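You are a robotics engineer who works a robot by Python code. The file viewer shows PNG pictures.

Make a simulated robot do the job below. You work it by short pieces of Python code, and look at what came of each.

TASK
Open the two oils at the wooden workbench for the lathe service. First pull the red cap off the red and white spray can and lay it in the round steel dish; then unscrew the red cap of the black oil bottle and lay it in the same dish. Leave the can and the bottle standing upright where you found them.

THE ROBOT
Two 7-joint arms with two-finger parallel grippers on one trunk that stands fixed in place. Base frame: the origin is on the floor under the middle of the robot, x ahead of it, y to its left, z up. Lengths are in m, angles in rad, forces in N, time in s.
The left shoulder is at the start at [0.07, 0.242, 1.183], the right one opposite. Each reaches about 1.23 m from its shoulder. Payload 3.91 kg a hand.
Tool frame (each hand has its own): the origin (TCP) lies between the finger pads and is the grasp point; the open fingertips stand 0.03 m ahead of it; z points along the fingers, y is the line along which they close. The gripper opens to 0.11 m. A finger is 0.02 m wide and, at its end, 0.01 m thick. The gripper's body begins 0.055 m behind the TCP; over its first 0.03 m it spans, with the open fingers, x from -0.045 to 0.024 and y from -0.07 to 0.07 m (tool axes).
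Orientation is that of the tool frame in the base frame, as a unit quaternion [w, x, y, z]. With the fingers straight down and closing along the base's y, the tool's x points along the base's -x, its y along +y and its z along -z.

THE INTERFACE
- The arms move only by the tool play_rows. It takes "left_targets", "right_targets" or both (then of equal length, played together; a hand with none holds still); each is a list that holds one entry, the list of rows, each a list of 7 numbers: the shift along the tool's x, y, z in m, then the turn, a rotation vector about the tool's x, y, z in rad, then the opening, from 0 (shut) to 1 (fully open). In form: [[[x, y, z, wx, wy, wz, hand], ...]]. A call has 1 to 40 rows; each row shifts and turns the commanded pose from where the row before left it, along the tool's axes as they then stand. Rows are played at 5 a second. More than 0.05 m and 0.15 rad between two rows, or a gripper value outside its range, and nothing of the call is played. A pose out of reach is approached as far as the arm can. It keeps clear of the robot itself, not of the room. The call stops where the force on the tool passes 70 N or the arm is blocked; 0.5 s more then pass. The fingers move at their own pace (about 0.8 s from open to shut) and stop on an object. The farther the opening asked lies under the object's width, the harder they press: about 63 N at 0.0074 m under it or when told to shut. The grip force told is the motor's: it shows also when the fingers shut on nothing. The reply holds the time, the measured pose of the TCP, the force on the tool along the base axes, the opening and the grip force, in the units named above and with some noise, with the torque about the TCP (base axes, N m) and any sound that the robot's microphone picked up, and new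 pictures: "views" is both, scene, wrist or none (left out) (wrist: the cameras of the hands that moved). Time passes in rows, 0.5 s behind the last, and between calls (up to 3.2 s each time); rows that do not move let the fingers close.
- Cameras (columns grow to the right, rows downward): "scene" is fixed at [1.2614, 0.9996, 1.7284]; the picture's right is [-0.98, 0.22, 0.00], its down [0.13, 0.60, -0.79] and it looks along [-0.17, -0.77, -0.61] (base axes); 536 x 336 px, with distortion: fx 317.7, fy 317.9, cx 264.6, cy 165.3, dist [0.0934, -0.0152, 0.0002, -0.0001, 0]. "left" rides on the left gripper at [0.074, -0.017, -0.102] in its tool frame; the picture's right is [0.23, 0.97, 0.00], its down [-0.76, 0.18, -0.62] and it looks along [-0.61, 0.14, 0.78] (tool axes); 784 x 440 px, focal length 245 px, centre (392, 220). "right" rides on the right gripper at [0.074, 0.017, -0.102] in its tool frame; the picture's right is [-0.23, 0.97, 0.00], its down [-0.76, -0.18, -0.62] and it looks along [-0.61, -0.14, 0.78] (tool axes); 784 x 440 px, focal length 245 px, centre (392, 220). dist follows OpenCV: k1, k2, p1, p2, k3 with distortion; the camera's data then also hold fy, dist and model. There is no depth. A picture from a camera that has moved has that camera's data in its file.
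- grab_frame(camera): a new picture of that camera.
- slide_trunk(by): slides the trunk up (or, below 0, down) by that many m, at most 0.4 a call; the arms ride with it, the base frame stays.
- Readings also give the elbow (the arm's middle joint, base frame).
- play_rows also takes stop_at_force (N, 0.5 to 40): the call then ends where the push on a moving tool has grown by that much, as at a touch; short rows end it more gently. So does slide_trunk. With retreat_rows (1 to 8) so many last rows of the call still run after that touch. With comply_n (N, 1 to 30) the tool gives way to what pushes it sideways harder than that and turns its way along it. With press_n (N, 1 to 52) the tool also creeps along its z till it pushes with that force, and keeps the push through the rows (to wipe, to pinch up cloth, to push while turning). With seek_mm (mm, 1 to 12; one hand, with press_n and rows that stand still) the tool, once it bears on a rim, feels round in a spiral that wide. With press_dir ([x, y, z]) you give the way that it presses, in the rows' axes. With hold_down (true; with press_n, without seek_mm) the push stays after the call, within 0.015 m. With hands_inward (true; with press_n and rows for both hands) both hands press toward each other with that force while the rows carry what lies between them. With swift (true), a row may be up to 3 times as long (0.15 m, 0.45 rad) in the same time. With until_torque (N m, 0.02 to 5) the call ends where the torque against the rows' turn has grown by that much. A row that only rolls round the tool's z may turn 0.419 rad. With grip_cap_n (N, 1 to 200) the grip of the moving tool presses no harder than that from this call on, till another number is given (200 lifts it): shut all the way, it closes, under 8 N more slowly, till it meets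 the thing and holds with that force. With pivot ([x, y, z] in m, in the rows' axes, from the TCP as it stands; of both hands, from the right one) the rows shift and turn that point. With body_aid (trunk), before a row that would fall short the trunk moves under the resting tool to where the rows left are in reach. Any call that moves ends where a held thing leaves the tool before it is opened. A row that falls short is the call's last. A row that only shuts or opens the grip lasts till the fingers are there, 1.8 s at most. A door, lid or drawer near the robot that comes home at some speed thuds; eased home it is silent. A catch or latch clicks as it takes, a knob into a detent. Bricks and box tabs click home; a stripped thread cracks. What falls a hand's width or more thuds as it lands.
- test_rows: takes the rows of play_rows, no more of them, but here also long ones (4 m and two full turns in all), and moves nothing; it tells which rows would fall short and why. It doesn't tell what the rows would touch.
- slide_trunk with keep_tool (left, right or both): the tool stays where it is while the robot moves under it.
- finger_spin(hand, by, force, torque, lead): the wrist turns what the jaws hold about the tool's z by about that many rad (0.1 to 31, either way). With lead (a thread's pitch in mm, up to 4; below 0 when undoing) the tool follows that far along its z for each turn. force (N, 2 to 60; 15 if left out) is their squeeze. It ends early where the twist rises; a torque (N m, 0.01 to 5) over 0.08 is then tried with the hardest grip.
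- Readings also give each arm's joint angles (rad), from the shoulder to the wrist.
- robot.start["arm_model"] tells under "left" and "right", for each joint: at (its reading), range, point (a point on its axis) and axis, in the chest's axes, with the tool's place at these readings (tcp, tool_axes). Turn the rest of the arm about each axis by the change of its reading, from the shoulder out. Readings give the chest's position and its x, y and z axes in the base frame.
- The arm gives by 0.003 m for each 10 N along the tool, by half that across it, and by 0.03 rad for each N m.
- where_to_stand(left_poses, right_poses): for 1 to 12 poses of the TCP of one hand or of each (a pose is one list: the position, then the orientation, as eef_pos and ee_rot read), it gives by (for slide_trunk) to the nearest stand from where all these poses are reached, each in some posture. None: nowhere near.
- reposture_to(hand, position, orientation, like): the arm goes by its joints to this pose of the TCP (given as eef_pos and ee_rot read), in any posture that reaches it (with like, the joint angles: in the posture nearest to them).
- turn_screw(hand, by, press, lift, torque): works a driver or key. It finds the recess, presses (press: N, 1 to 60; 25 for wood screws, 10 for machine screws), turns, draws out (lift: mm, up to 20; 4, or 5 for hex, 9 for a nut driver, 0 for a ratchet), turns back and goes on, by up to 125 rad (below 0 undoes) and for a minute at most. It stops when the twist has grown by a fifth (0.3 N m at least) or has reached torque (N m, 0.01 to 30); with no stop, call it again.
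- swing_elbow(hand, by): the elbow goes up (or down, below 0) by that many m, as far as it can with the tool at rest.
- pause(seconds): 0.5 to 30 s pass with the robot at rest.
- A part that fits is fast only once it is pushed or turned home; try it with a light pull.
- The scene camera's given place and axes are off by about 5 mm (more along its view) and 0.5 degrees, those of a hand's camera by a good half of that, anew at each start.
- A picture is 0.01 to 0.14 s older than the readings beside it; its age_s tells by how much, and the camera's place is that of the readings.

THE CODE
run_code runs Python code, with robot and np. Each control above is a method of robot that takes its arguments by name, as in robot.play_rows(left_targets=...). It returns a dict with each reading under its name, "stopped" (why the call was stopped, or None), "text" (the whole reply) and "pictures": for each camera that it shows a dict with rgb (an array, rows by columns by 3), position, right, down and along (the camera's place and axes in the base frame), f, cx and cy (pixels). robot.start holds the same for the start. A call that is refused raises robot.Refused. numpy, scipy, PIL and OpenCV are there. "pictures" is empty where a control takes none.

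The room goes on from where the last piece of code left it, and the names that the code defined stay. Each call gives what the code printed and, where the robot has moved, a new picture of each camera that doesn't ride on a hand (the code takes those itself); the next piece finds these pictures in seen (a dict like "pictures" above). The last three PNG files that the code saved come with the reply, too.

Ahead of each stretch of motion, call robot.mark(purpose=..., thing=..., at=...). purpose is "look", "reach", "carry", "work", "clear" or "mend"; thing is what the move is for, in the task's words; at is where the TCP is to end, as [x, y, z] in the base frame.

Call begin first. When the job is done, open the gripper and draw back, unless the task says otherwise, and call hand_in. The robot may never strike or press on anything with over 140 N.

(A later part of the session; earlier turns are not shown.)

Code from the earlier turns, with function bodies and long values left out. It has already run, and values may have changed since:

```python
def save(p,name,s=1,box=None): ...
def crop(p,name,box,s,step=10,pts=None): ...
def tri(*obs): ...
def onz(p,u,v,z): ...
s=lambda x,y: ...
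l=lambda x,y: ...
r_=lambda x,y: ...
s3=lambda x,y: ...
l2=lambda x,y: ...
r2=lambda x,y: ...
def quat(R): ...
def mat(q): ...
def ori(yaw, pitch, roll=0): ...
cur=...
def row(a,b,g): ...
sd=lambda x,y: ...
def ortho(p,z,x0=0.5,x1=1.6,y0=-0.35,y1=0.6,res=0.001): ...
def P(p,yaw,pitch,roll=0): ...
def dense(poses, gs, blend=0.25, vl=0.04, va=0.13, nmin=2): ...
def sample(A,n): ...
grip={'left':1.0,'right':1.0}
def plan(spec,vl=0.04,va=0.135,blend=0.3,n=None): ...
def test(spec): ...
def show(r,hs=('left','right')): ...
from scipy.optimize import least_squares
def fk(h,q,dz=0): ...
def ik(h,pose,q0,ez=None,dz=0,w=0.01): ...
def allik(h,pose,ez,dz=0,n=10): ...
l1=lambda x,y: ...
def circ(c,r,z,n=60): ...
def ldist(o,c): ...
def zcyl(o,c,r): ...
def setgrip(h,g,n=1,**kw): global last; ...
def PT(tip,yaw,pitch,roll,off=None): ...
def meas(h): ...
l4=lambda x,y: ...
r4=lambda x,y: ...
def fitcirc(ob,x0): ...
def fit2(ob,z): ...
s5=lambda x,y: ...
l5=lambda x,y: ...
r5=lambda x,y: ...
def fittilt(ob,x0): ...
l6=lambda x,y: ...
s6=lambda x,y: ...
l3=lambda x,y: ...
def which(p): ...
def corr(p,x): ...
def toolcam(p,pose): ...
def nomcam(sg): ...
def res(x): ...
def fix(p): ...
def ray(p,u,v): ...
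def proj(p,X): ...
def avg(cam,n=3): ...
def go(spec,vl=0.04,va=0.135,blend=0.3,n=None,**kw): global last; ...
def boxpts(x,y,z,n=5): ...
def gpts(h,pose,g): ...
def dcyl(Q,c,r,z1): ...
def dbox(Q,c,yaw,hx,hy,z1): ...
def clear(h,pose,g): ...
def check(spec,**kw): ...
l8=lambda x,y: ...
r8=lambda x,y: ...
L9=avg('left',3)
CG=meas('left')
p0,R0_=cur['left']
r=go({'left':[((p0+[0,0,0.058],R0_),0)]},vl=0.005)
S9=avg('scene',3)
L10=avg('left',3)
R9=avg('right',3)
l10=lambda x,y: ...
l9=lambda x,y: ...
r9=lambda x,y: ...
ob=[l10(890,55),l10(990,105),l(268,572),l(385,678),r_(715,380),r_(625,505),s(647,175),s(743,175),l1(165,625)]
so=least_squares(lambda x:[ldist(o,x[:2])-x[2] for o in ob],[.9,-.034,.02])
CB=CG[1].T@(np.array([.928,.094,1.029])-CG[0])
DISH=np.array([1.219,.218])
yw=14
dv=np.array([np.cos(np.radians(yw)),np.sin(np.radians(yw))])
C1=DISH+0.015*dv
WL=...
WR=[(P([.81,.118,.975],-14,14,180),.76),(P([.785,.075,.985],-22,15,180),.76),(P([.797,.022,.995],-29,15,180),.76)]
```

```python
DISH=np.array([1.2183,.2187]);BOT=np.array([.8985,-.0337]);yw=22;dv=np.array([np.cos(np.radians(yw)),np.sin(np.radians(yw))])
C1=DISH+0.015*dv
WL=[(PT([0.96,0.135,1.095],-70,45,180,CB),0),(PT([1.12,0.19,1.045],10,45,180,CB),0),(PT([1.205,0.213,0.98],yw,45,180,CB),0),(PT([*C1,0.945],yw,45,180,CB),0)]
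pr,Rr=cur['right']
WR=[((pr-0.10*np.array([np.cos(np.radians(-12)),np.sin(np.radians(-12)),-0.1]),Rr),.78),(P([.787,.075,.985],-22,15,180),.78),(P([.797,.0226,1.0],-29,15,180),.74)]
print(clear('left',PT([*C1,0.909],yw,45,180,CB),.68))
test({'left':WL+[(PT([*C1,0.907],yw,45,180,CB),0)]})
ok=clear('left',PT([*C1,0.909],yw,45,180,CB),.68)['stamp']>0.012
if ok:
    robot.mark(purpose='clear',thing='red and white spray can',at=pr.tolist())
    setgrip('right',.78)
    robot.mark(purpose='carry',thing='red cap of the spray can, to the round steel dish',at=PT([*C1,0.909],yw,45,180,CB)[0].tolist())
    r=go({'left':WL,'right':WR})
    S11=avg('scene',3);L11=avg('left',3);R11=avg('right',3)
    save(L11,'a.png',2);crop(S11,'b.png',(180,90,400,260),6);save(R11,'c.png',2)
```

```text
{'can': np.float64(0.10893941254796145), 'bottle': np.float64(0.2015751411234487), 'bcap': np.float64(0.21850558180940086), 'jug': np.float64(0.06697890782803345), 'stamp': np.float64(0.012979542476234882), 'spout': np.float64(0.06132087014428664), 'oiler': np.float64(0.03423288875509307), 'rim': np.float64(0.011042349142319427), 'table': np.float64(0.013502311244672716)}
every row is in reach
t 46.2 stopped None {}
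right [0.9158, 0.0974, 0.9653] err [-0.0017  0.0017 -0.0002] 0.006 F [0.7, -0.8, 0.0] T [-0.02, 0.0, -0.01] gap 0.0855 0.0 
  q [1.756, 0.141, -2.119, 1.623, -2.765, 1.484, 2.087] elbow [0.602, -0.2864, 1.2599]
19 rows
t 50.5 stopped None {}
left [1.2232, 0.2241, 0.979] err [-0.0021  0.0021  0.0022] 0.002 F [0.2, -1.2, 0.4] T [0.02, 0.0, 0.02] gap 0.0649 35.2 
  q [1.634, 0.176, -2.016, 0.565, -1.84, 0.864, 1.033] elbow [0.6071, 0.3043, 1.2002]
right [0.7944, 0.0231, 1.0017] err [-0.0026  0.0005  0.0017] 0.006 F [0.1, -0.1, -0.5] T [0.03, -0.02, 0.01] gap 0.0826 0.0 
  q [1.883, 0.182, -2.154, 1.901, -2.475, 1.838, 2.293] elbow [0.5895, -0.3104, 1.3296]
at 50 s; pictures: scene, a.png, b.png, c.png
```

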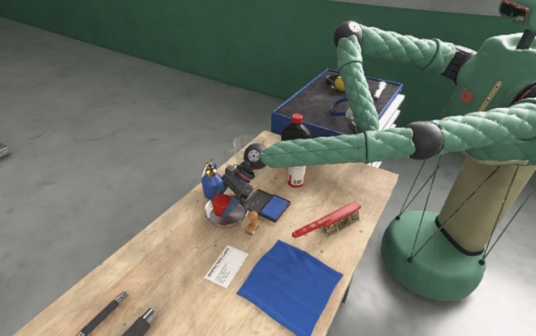

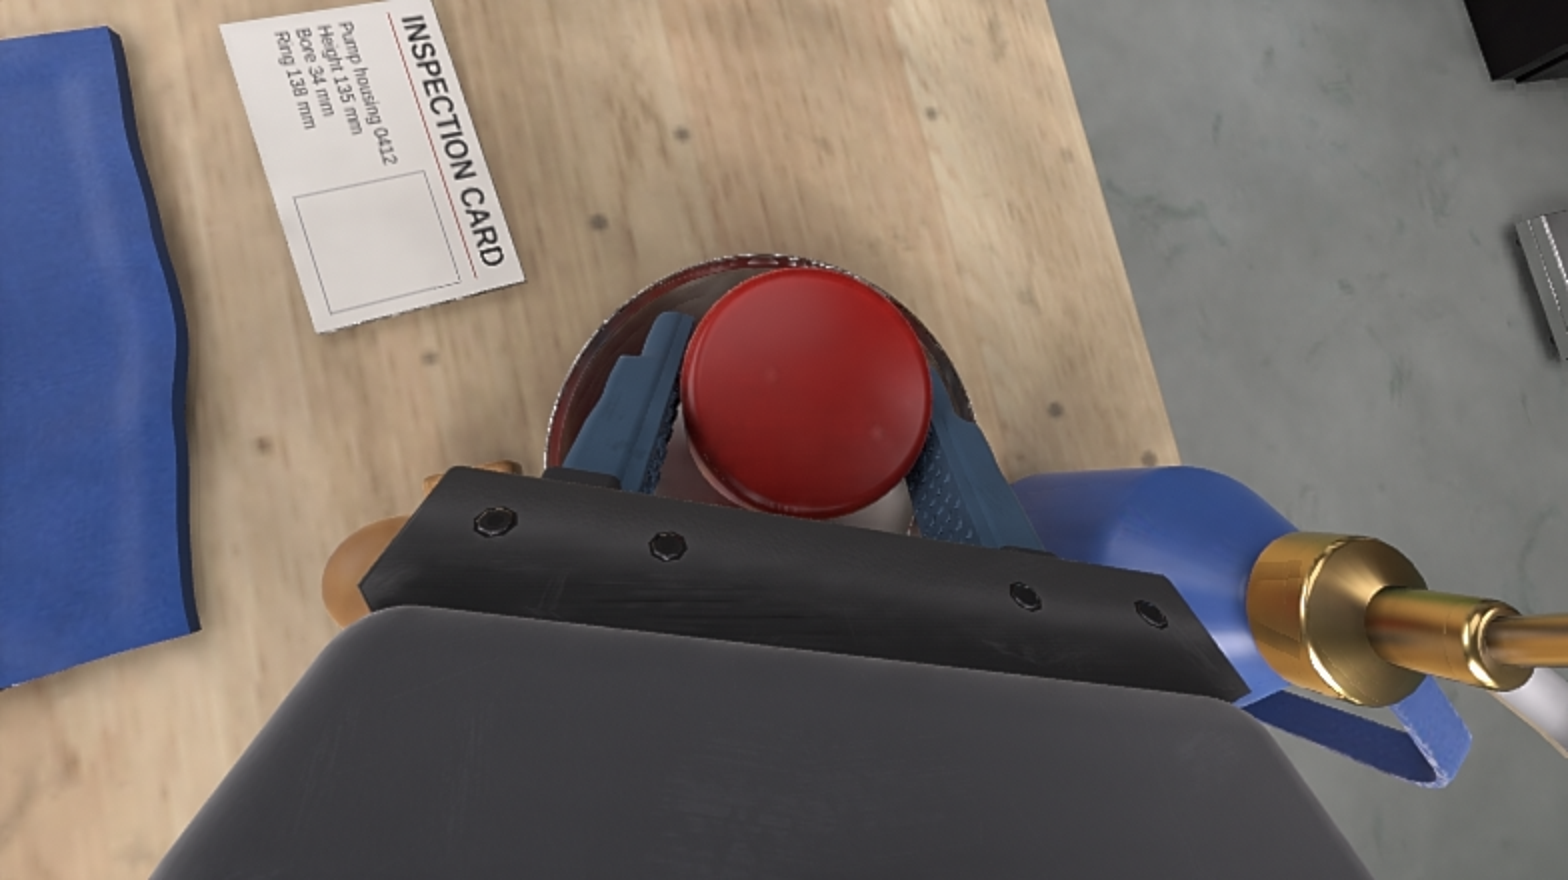

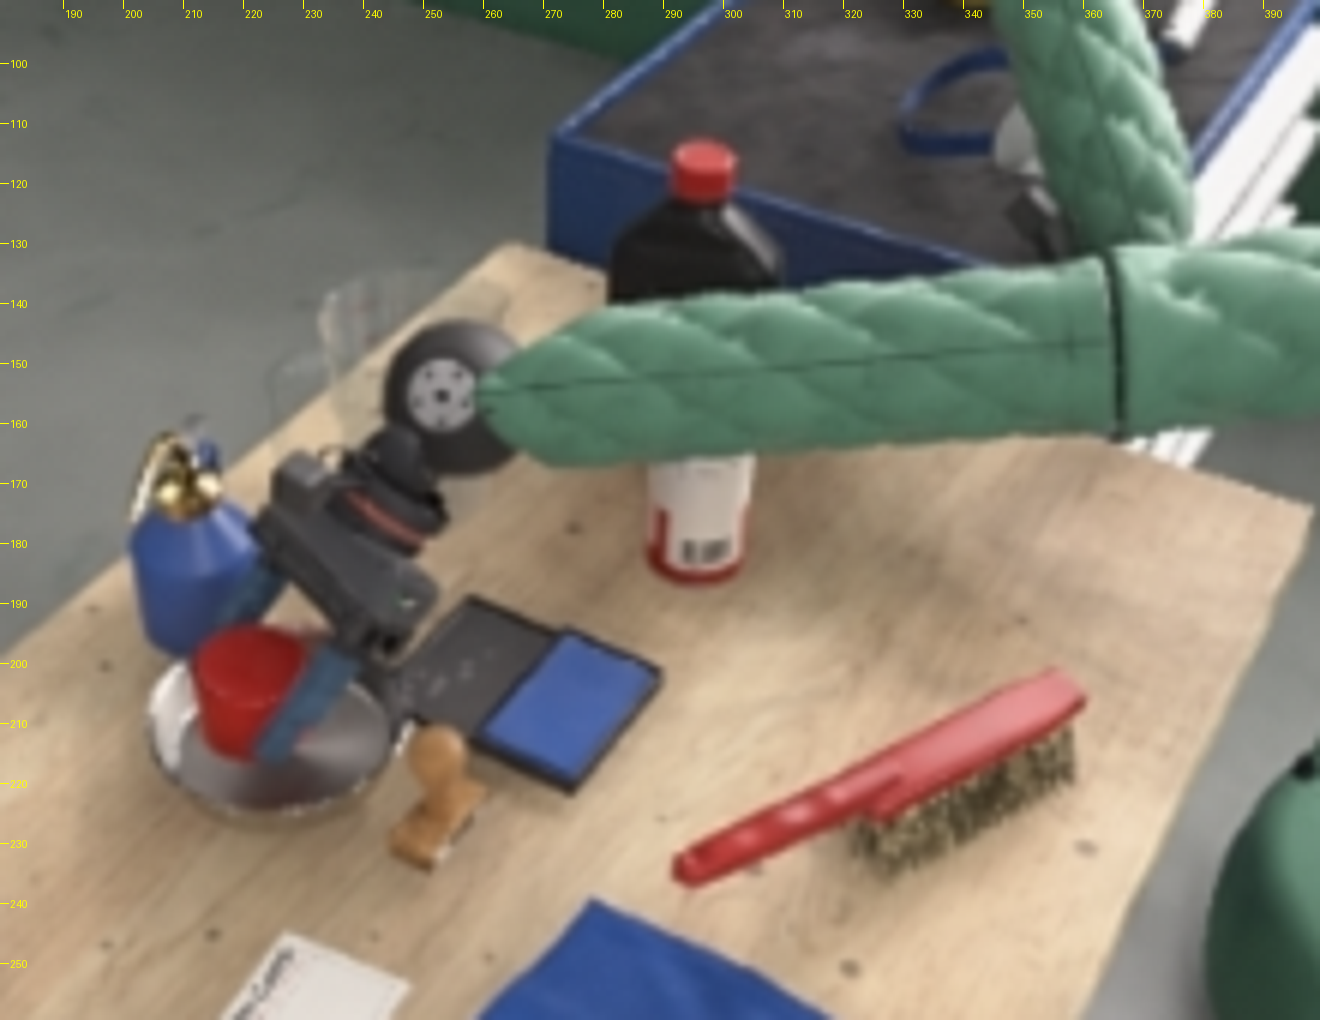

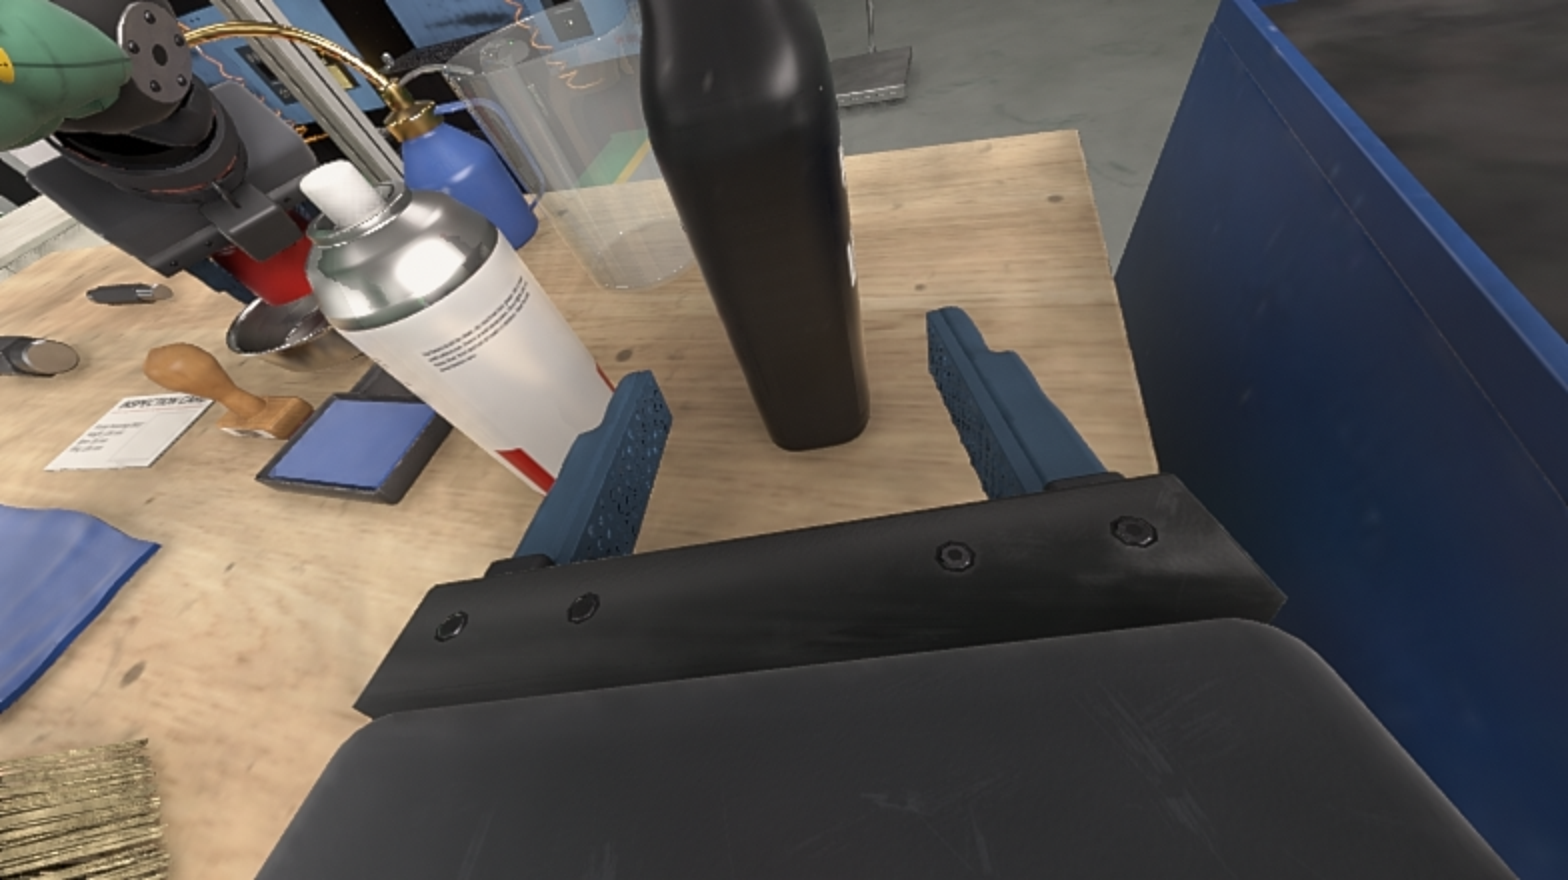

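```python
l11=lambda x,y:(L11,x/2-.5,y/2-.5);r11=lambda x,y:(R11,x/2-.5,y/2-.5)
print(fit2([l11(*p) for p in [(544,460),(570,368),(650,283),(760,253),(840,267),(955,375),(974,420)]],0.938))
M=meas('left');print('cap',M[0]+M[1]@CB)
C1=DISH+0.018*dv+[0.001,-0.001]
r=go({'left':[(PT([*C1,0.905],yw,45,180,CB),0)]},vl=0.005,stop_at_force=3)
M=meas('left');print('cap',M[0]+M[1]@CB)
S12=avg('scene',3);L12=avg('left',2);R12=avg('right',2)
save(L12,'a.png',2);crop(S12,'b.png',(180,130,320,260),8);crop(R12,'c.png',(0,50,250,260),5,20)
```

```text
(array([1.2186, 0.2204, 0.0744]), np.float64(0.0006))
cap [1.23007304 0.22652037 0.94721961]
10 rows
t 52.9 stopped stopped in row 9 (left hand): the force on the tool changed by as much as was asked; the commanded pose now lies on the row's line, as far along as the tool got {}
left [1.227, 0.2225, 0.9468] err [-0.0021  0.0004  0.01  ] 0.002 F [0.2, 0.7, -0.6] T [-0.01, -0.01, 0.02] gap 0.0649 35.6 
  q [1.587, 0.147, -2.011, 0.499, -1.84, 0.833, 1.014] elbow [0.6117, 0.2879, 1.1743]
cap [1.23387304 0.22492037 0.91501961]
at 53 s; pictures: scene, a.png, b.png, c.png
```

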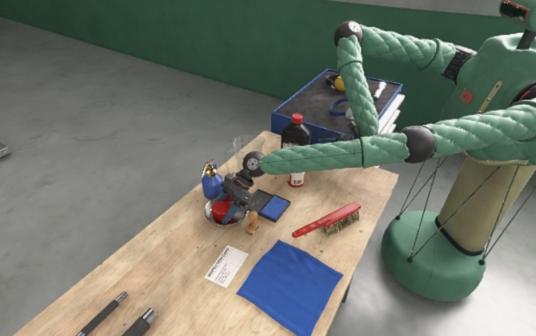

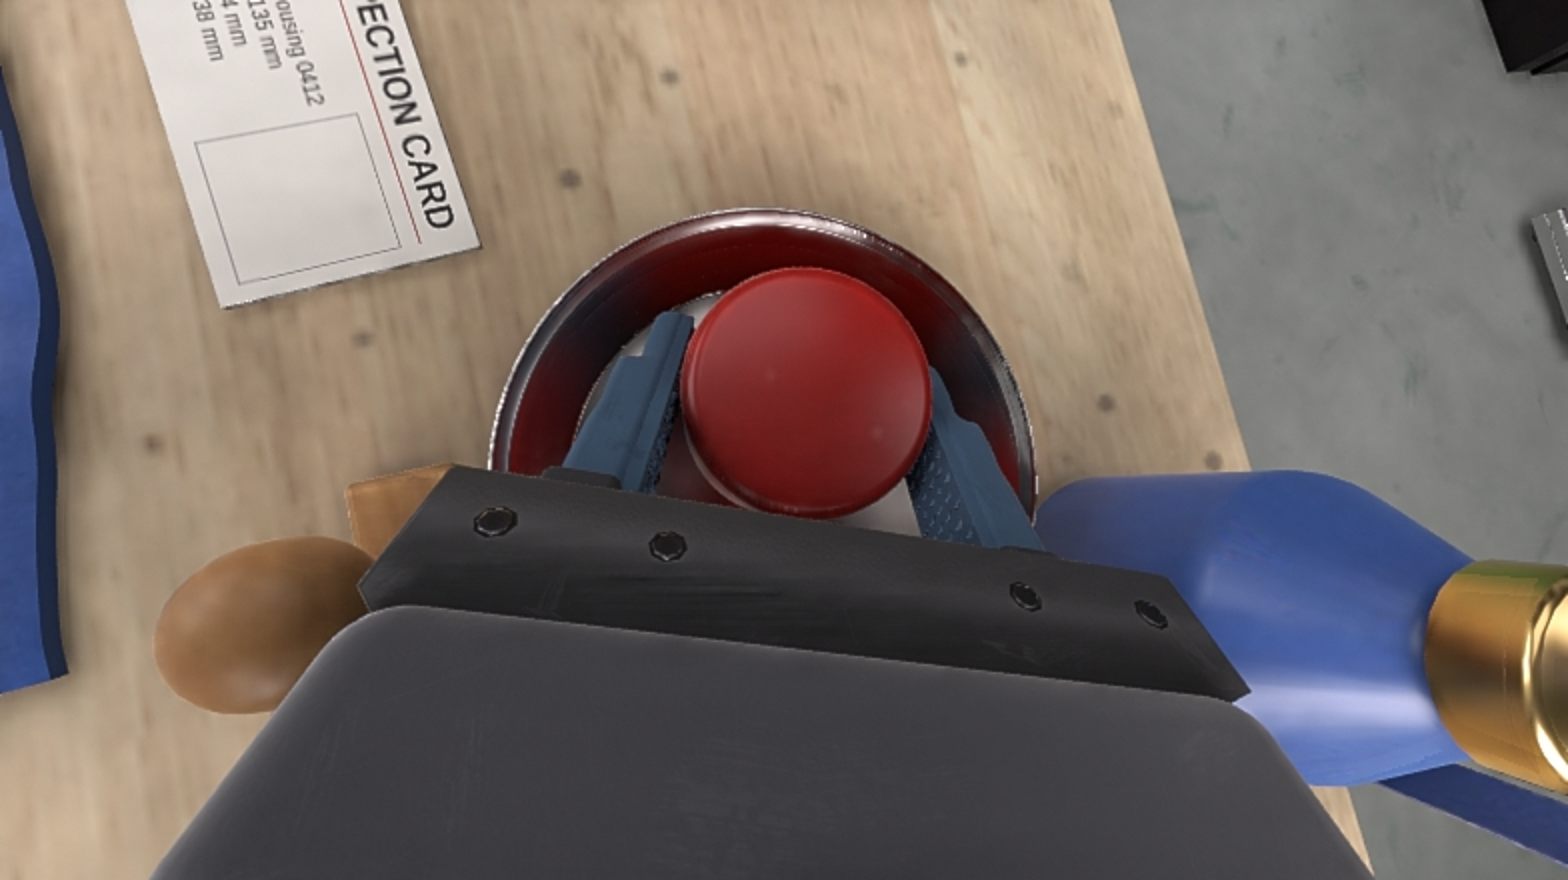

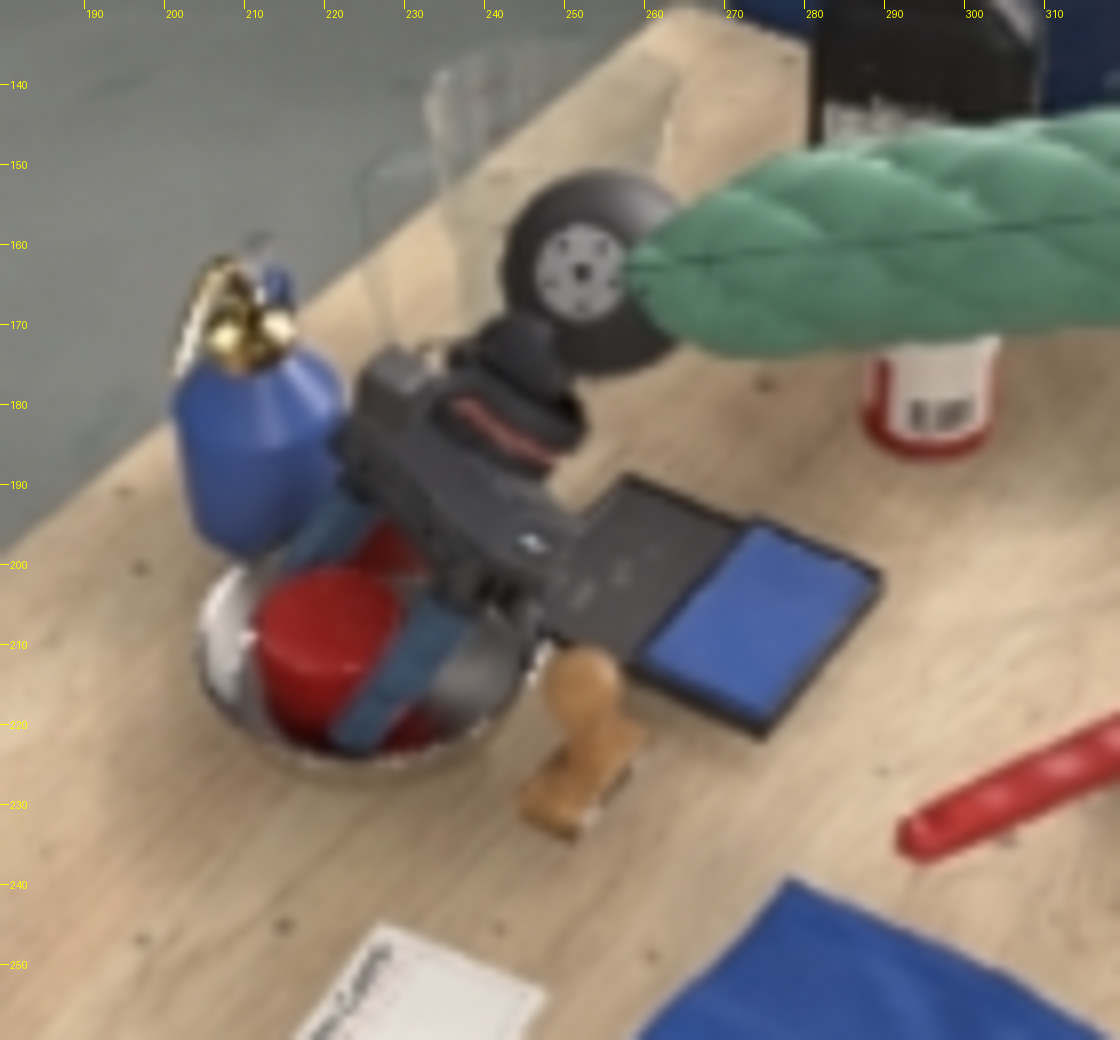

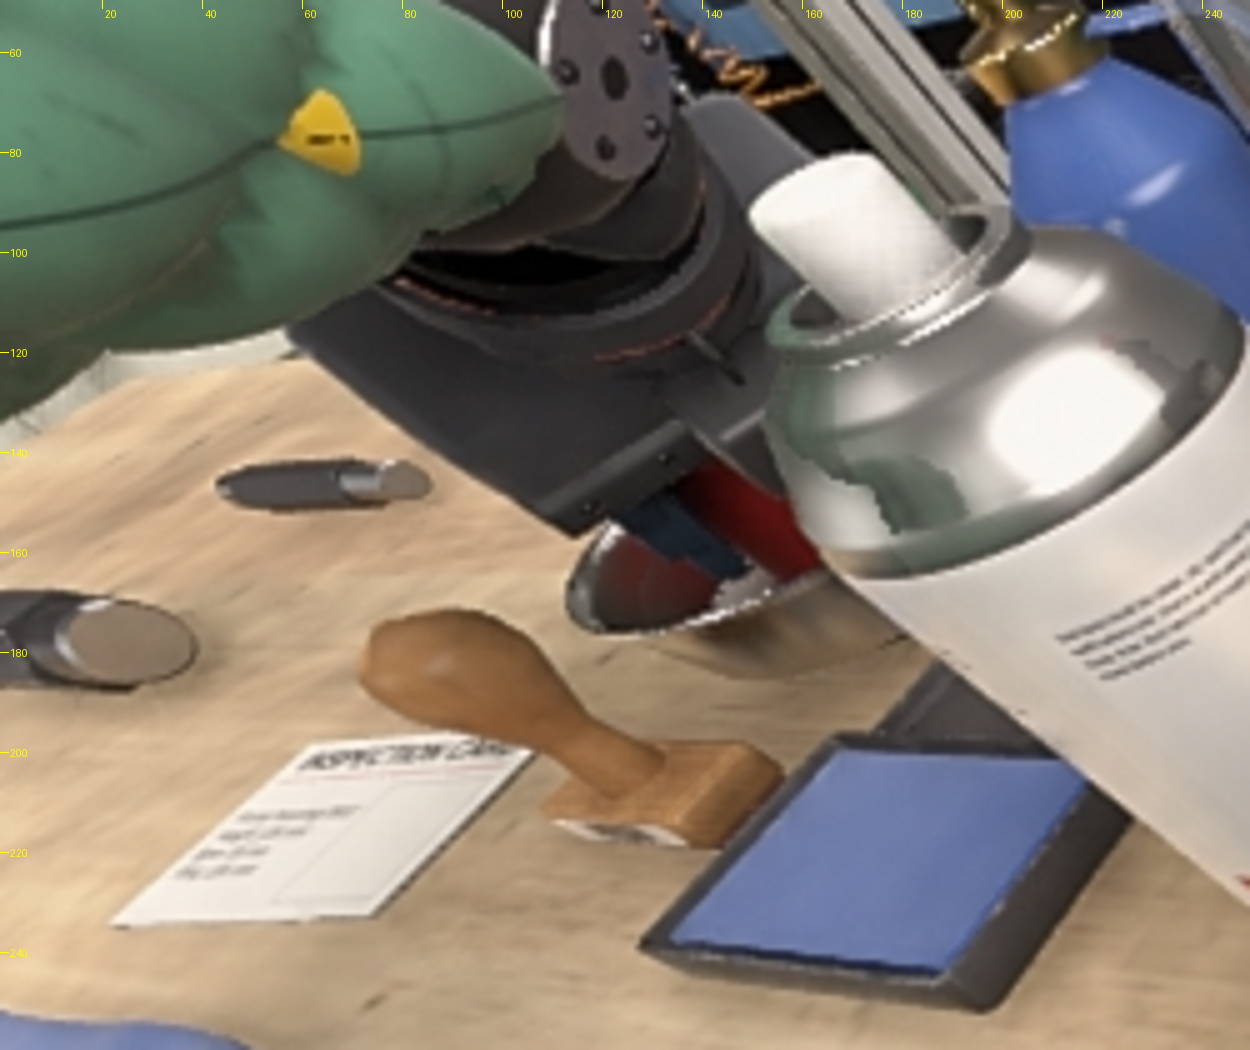

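```python
ax=np.array([np.cos(np.radians(-29)),np.sin(np.radians(-29))]);lat=np.array([-ax[1],ax[0]])
def onplane(o,a):
    p,d=ray(*o);t=(a-(p[:2]-BOT)@ax)/(d[:2]@ax);X=p+t*d;return round((X[:2]-BOT)@lat,4),round(X[2],3)
for a in (-0.04,-0.03): print(a,[onplane(r11(*p),a) for p in [(655,160),(706,285),(765,425),(840,130),(856,290),(868,405)]])
print([( (onz(*r11(*p),.9)[:2]-BOT)@np.c_[ax,lat]).round(4) for p in [(790,450),(820,449),(850,441)]])
BG=np.r_[BOT-0.022*ax,0.995]
p0,R0_=cur['left']
WL=[((p0+np.r_[-0.03*dv,0.05],R0_),.68),(P([1.10,0.17,1.10],18,55,160),.65),(P([0.92,0.0,1.20],0,86,40),.6),(P([*BOT,1.17],0,90,10),.56)]
WR=[(P(BG,-29,15,180),.74)]
grip['left']=.67
check({'left':WL,'right':WR});grip['left']=0
test({'left':WL+[(P([*BOT,1.13],0,90,10),.5),(P([*BOT,1.13],0,90,-100),.5),(P([*BOT,1.13],0,90,-200),.5),(P([*BOT,1.13],0,90,-270),.5)]})
```

```text
-0.04 [(np.float64(0.0259), np.float64(1.041)), (np.float64(0.026), np.float64(0.996)), (np.float64(0.0253), np.float64(0.909)), (np.float64(-0.0295), np.float64(1.036)), (np.float64(-0.0285), np.float64(0.979)), (np.float64(-0.0276), np.float64(0.91))]
-0.03 [(np.float64(0.0286), np.float64(1.038)), (np.float64(0.0288), np.float64(0.989)), (np.float64(0.028), np.float64(0.897)), (np.float64(-0.0303), np.float64(1.032)), (np.float64(-0.0292), np.float64(0.972)), (np.float64(-0.0282), np.float64(0.898))]
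[array([-0.0515,  0.015 ]), array([-0.0542, -0.0003]), array([-0.0526, -0.0158])]
left 25 {'can': (0.037, 12), 'bottle': (0.06, 24), 'bcap': (0.019, 24), 'jug': (0.043, 3), 'stamp': (0.015, 0), 'spout': (0.054, 1), 'oiler': (0.034, 0), 'rim': (0.017, 0), 'table': (0.031, 0)}
right 25 {'can': (0.033, 19), 'bottle': (0.013, 8), 'bcap': (0.021, 22), 'jug': (0.096, 24), 'stamp': (0.332, 24), 'spout': (0.331, 24), 'oiler': (0.289, 24), 'rim': (0.286, 24), 'table': (0.066, 24)}
hands 0.082 24
left hand would fall short: row 21, 22, 23, 24, 25 (row 21: joint 3, 7 at its end (1 is at the shoulder); short by 0.013 m and 0.14 rad; another posture of the arm reaches the last pose; with body_aid the robot looks for a place from which the rows are in reach)
left hand would fall short: row 4, 5, 6, 7 (row 4: joint 3, 7 at its end (1 is at the shoulder); short by 0.051 m and 0.541 rad; another posture of the arm reaches the last pose; with body_aid the robot looks for a place from which the rows are in reach)
at 53 s; pictures: scene
```

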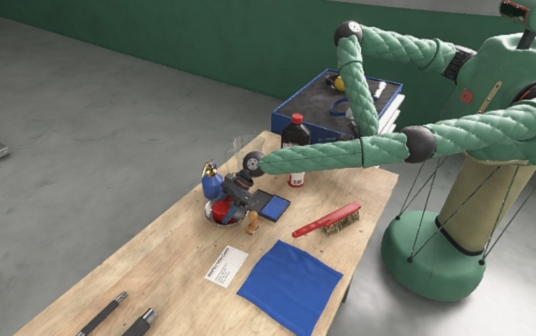

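```python
BG=np.r_[BOT-0.024*ax-0.001*lat,0.993]
WL=[((p0+np.r_[-0.03*dv,0.05],R0_),.68),(P([1.10,0.17,1.11],18,55,195),.65),(P([0.925,0.0,1.20],0,86,275),.6),(P([*BOT,1.175],0,90,290),.56)]
WR=[(P(BG,-29,15,180),.74)]
grip['left']=.67
check({'left':WL,'right':WR})
pl=plan({'left':WL,'right':WR});grip['left']=0
if robot.test_rows(**{h+'_targets':[pl[h][0]] for h in pl})['text'].startswith('every'):
    robot.mark(purpose='clear',thing='red cap of the spray can',at=WL[0][0][0].tolist())
    setgrip('left',.67,grip_cap_n=200)
    robot.mark(purpose='reach',thing='black oil bottle and its red cap',at=[*BOT,1.132])
    r=go({'left':WL,'right':WR})
    if not r['stopped'] and np.linalg.norm(r['right_force'])<4: setgrip('right',0)
    S13=avg('scene',3);L13=avg('left',3);R13=avg('right',3)
    save(L13,'a.png',2);crop(S13,'b.png',(180,50,400,260),5);save(R13,'c.png',2)
```

```text
left 23 {'can': (0.053, 13), 'bottle': (0.065, 22), 'bcap': (0.024, 22), 'jug': (0.047, 3), 'stamp': (0.015, 0), 'spout': (0.055, 1), 'oiler': (0.034, 0), 'rim': (0.017, 0), 'table': (0.031, 0)}
right 23 {'can': (0.034, 17), 'bottle': (0.012, 22), 'bcap': (0.02, 21), 'jug': (0.098, 22), 'stamp': (0.333, 22), 'spout': (0.333, 22), 'oiler': (0.291, 22), 'rim': (0.288, 22), 'table': (0.064, 22)}
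hands 0.059 22
every row is in reach
t 53.4 stopped None {}
left [1.2275, 0.2229, 0.947] err [-0.0007  0.0008  0.0001] 0.005 F [0.4, 0.3, -0.9] T [0.01, 0.0, 0.01] gap 0.0733 0.1 
  q [1.585, 0.145, -2.007, 0.49, -1.834, 0.836, 1.005] elbow [0.6128, 0.2894, 1.1738]
23 rows
t 59.1 stopped None {}
left [0.8977, -0.0348, 1.1748] err [-0.0008 -0.0011 -0.0002] 0.003 F [-0.1, -0.1, 0.5] T [0.01, 0.0, -0.01] gap 0.0616 0.0 
  q [1.904, 0.283, -1.735, 1.283, -1.26, 1.595, -0.944] elbow [0.5717, 0.3581, 1.3526]
right [0.8734, -0.0225, 0.9957] err [-0.0036  0.0004  0.0027] 0.004 F [0.5, -0.5, 0.0] T [0.02, 0.04, -0.02] gap 0.0826 0.1 
  q [1.874, 0.237, -2.194, 1.775, -2.538, 1.684, 2.217] elbow [0.5866, -0.3399, 1.3191]
t 60.2 stopped None {}
right [0.8735, -0.0224, 0.9952] err [-0.0035  0.0005  0.0022] 0.004 F [0.1, 1.5, 0.3] T [-0.01, -0.06, 0.01] gap 0.057 62.8 
  q [1.874, 0.237, -2.196, 1.777, -2.539, 1.682, 2.217] elbow [0.5837, -0.3384, 1.3206]
at 60 s; pictures: scene, a.png, b.png, c.png
```

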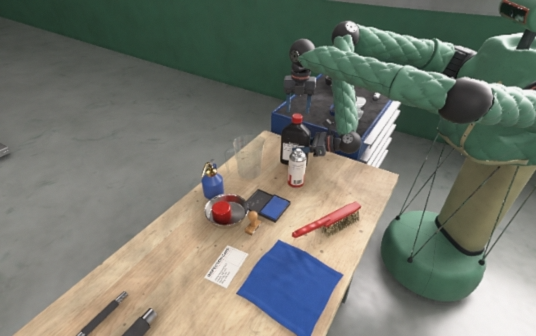

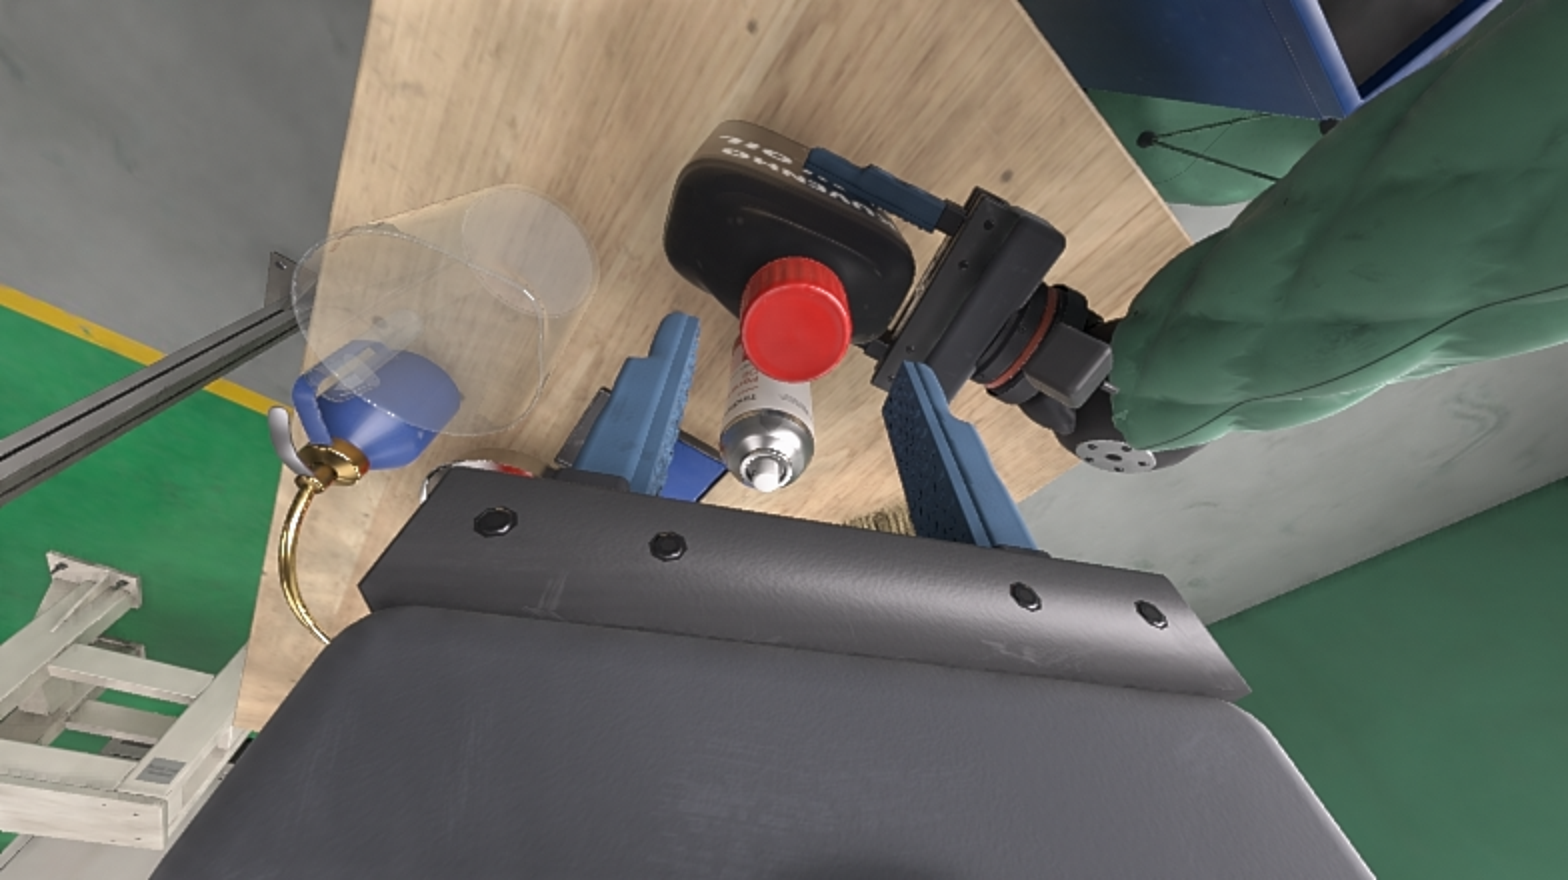

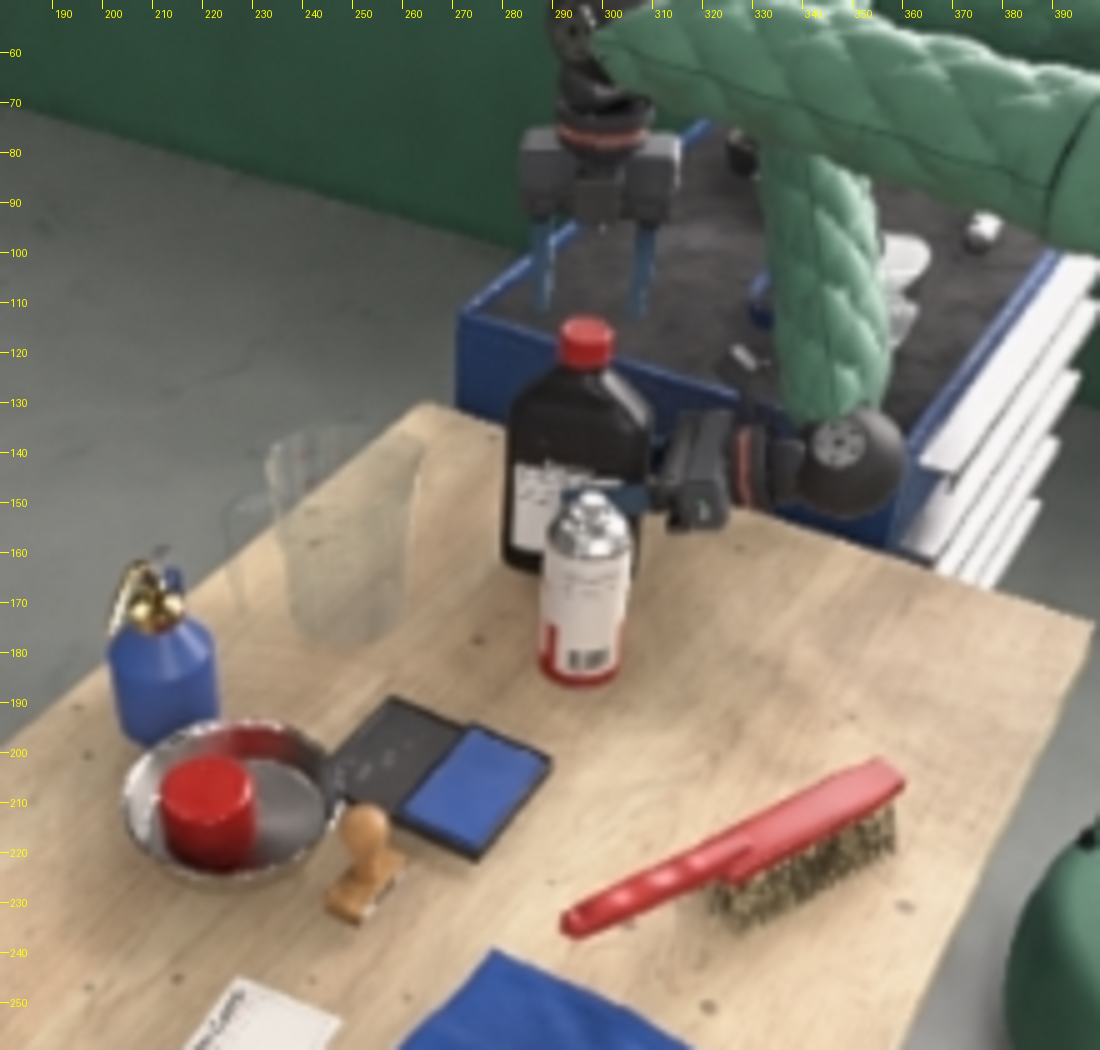

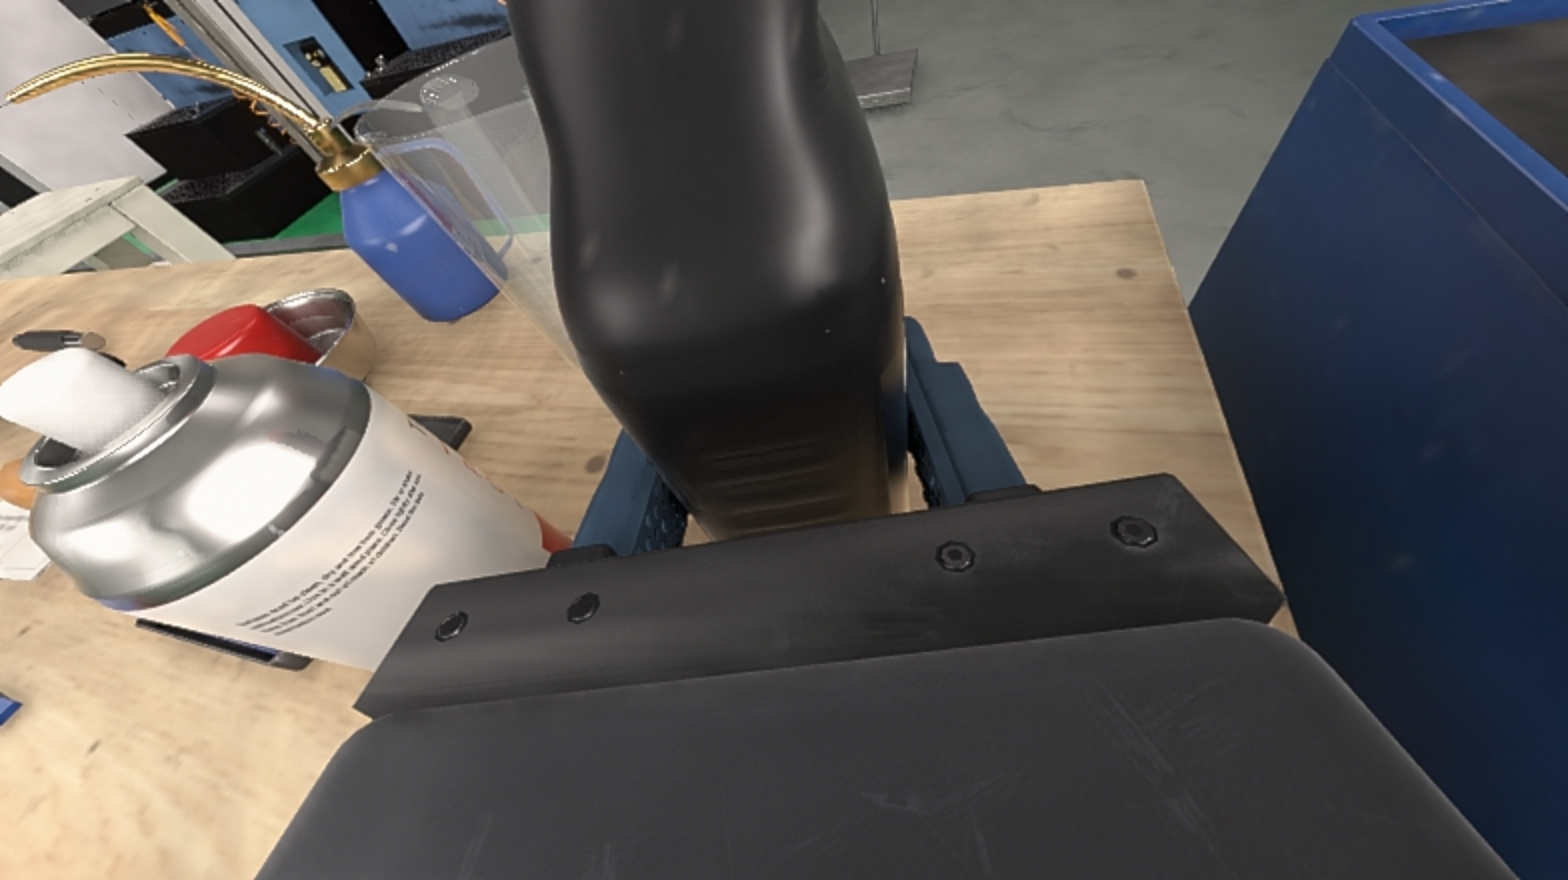

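```python
l13=lambda x,y:(L13,x/2-.5,y/2-.5)
f=fit2([l13(*p) for p in [(796,382),(741,330),(852,330),(757,366),(836,366),(797,284),(760,297),(835,298)]],1.1225);print(f)
t3=tri(l13(796,333),s(696,146),l10(978,0),l(252,666));print(t3)
BC=f[0][:2]
robot.mark(purpose='reach',thing='red cap of the black oil bottle',at=[*BC,1.133])
if np.linalg.norm(BC-BOT)<0.004:
    r=go({'left':[(P([BC[0]+.0005,BC[1]+.0005,1.133],0,90,290),.47)]},vl=0.015)
L14=avg('left',2);S14=avg('scene',3)
crop(L14,'a.png',(280,100,540,300),5,20);crop(S14,'b.png',(250,60,360,170),9)
```

```text
(array([ 0.8983, -0.0335,  0.0185]), np.float64(0.0005))
(array([ 0.8987, -0.0348,  1.1229]), [0.0003, 0.0008, 0.0003, 0.0009])
5 rows
t 61.6 stopped None {}
left [0.8979, -0.032, 1.1315] err [-0.0009  0.001  -0.0015] 0.003 F [0.8, -0.6, 0.2] T [0.02, -0.02, 0.0] gap 0.0526 0.1 
  q [1.873, 0.293, -1.761, 1.312, -1.279, 1.546, -0.932] elbow [0.5799, 0.3655, 1.3346]
at 62 s; pictures: scene, a.png, b.png
```

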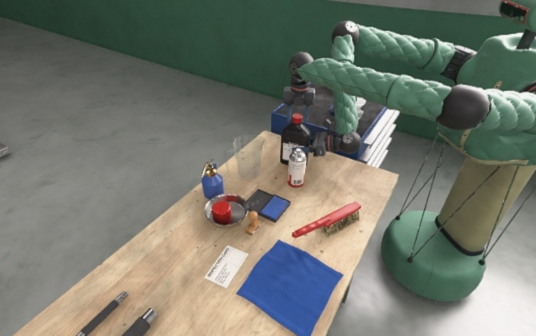

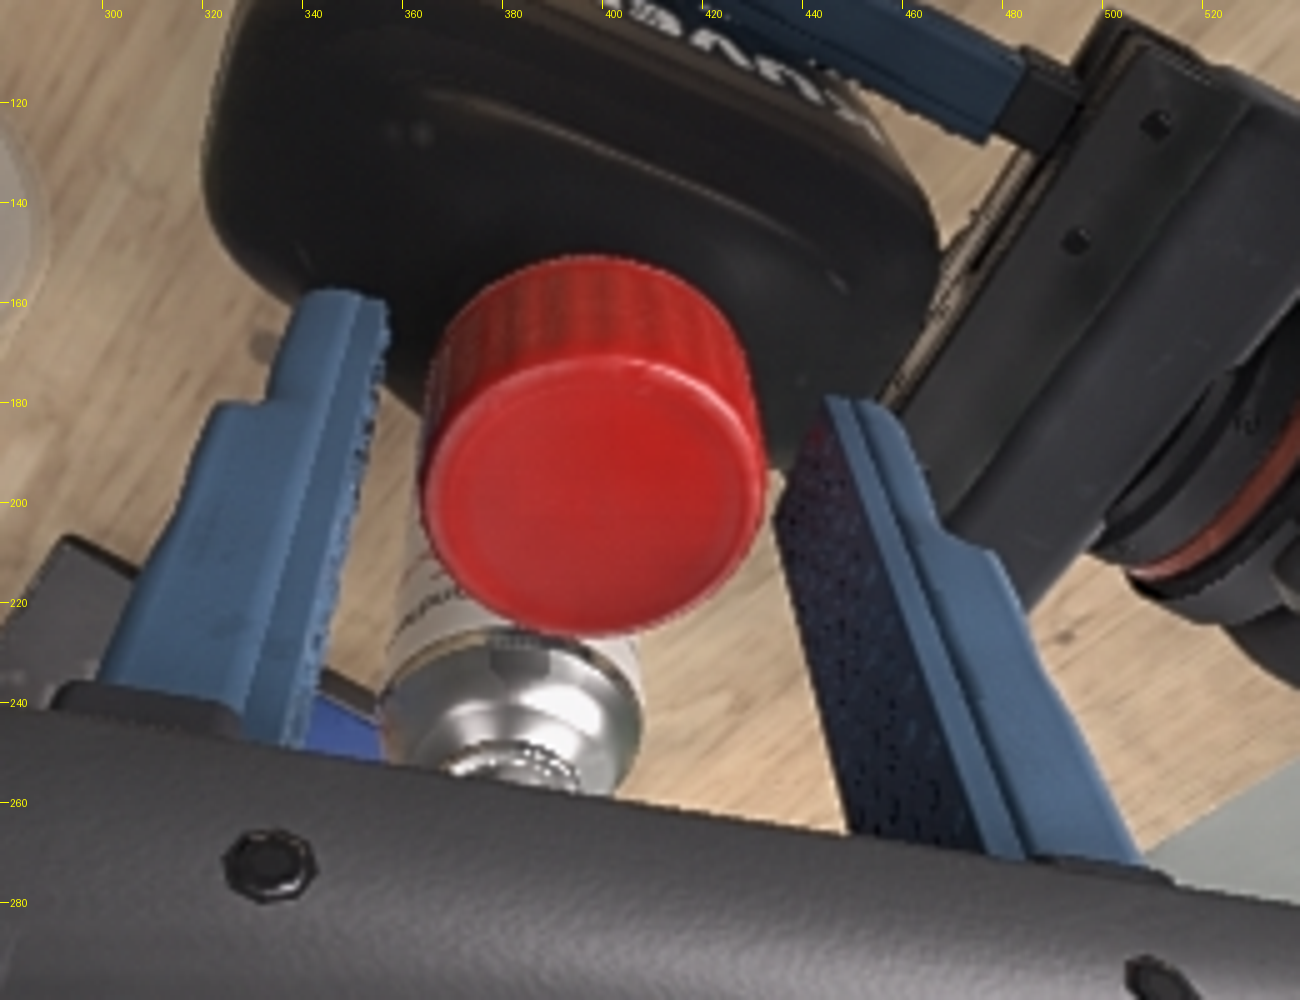

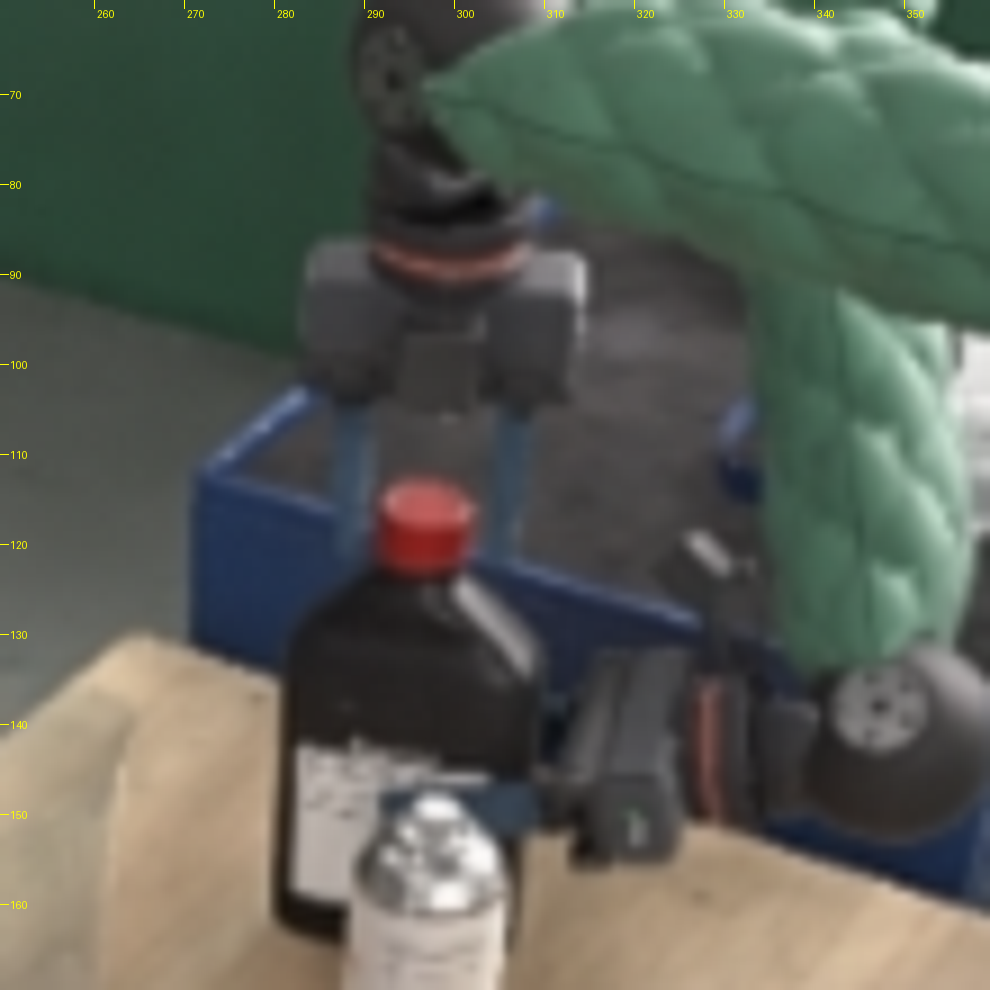

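```python
robot.mark(purpose='work',thing='red cap of the black oil bottle',at=[*BC,1.14])
r=robot.finger_spin(hand='left',by=-16,force=40,torque=2.0,lead=-3)
last=r;print(r['text'])
L15=avg('left',2);S15=avg('scene',3);R15=avg('right',2)
save(L15,'a.png',2);crop(S15,'b.png',(250,60,360,170),9);save(R15,'c.png',1)
```

```text
time_s: 78.3
left_eef_pos: [0.8972, -0.0349, 1.1396]
left_ee_rot: [0.003, 0.569, 0.823, 0.002]
left_force: [1.2, 0.5, 0.7]
left_wrist_torque: [0.02, 0.0, -0.01]
left_finger_gap: 0.0382
left_grasp_force: 36.4
left_joint angles: [1.997, 0.257, -1.955, 1.307, -1.115, 1.428, 2.871]
left_elbow: [0.5581, 0.3444, 1.3907]
right_eef_pos: [0.8751, -0.0231, 0.9961]
right_ee_rot: [0.153, 0.769, -0.198, 0.588]
right_force: [0.6, -0.8, 0.4]
right_wrist_torque: [0.12, 0.05, 0.0]
right_finger_gap: 0.057
right_grasp_force: 62.6
right_joint angles: [1.873, 0.237, -2.192, 1.773, -2.538, 1.682, 2.215]
right_elbow: [0.5848, -0.3381, 1.3222]
trunk travel left (down, up): [-0.627, 0.313]
chest position: [0.0136, 0.0, 1.1806]
chest axes: [[0.9999, 0.0, -0.012], [0.0, 1.0, -0.0001], [0.012, 0.0001, 0.9999]]
fingers rolled: -6.981
strokes: 3
stopped: it has come off its thread and is still held
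at 78 s; pictures: scene, a.png, b.png, c.png
```

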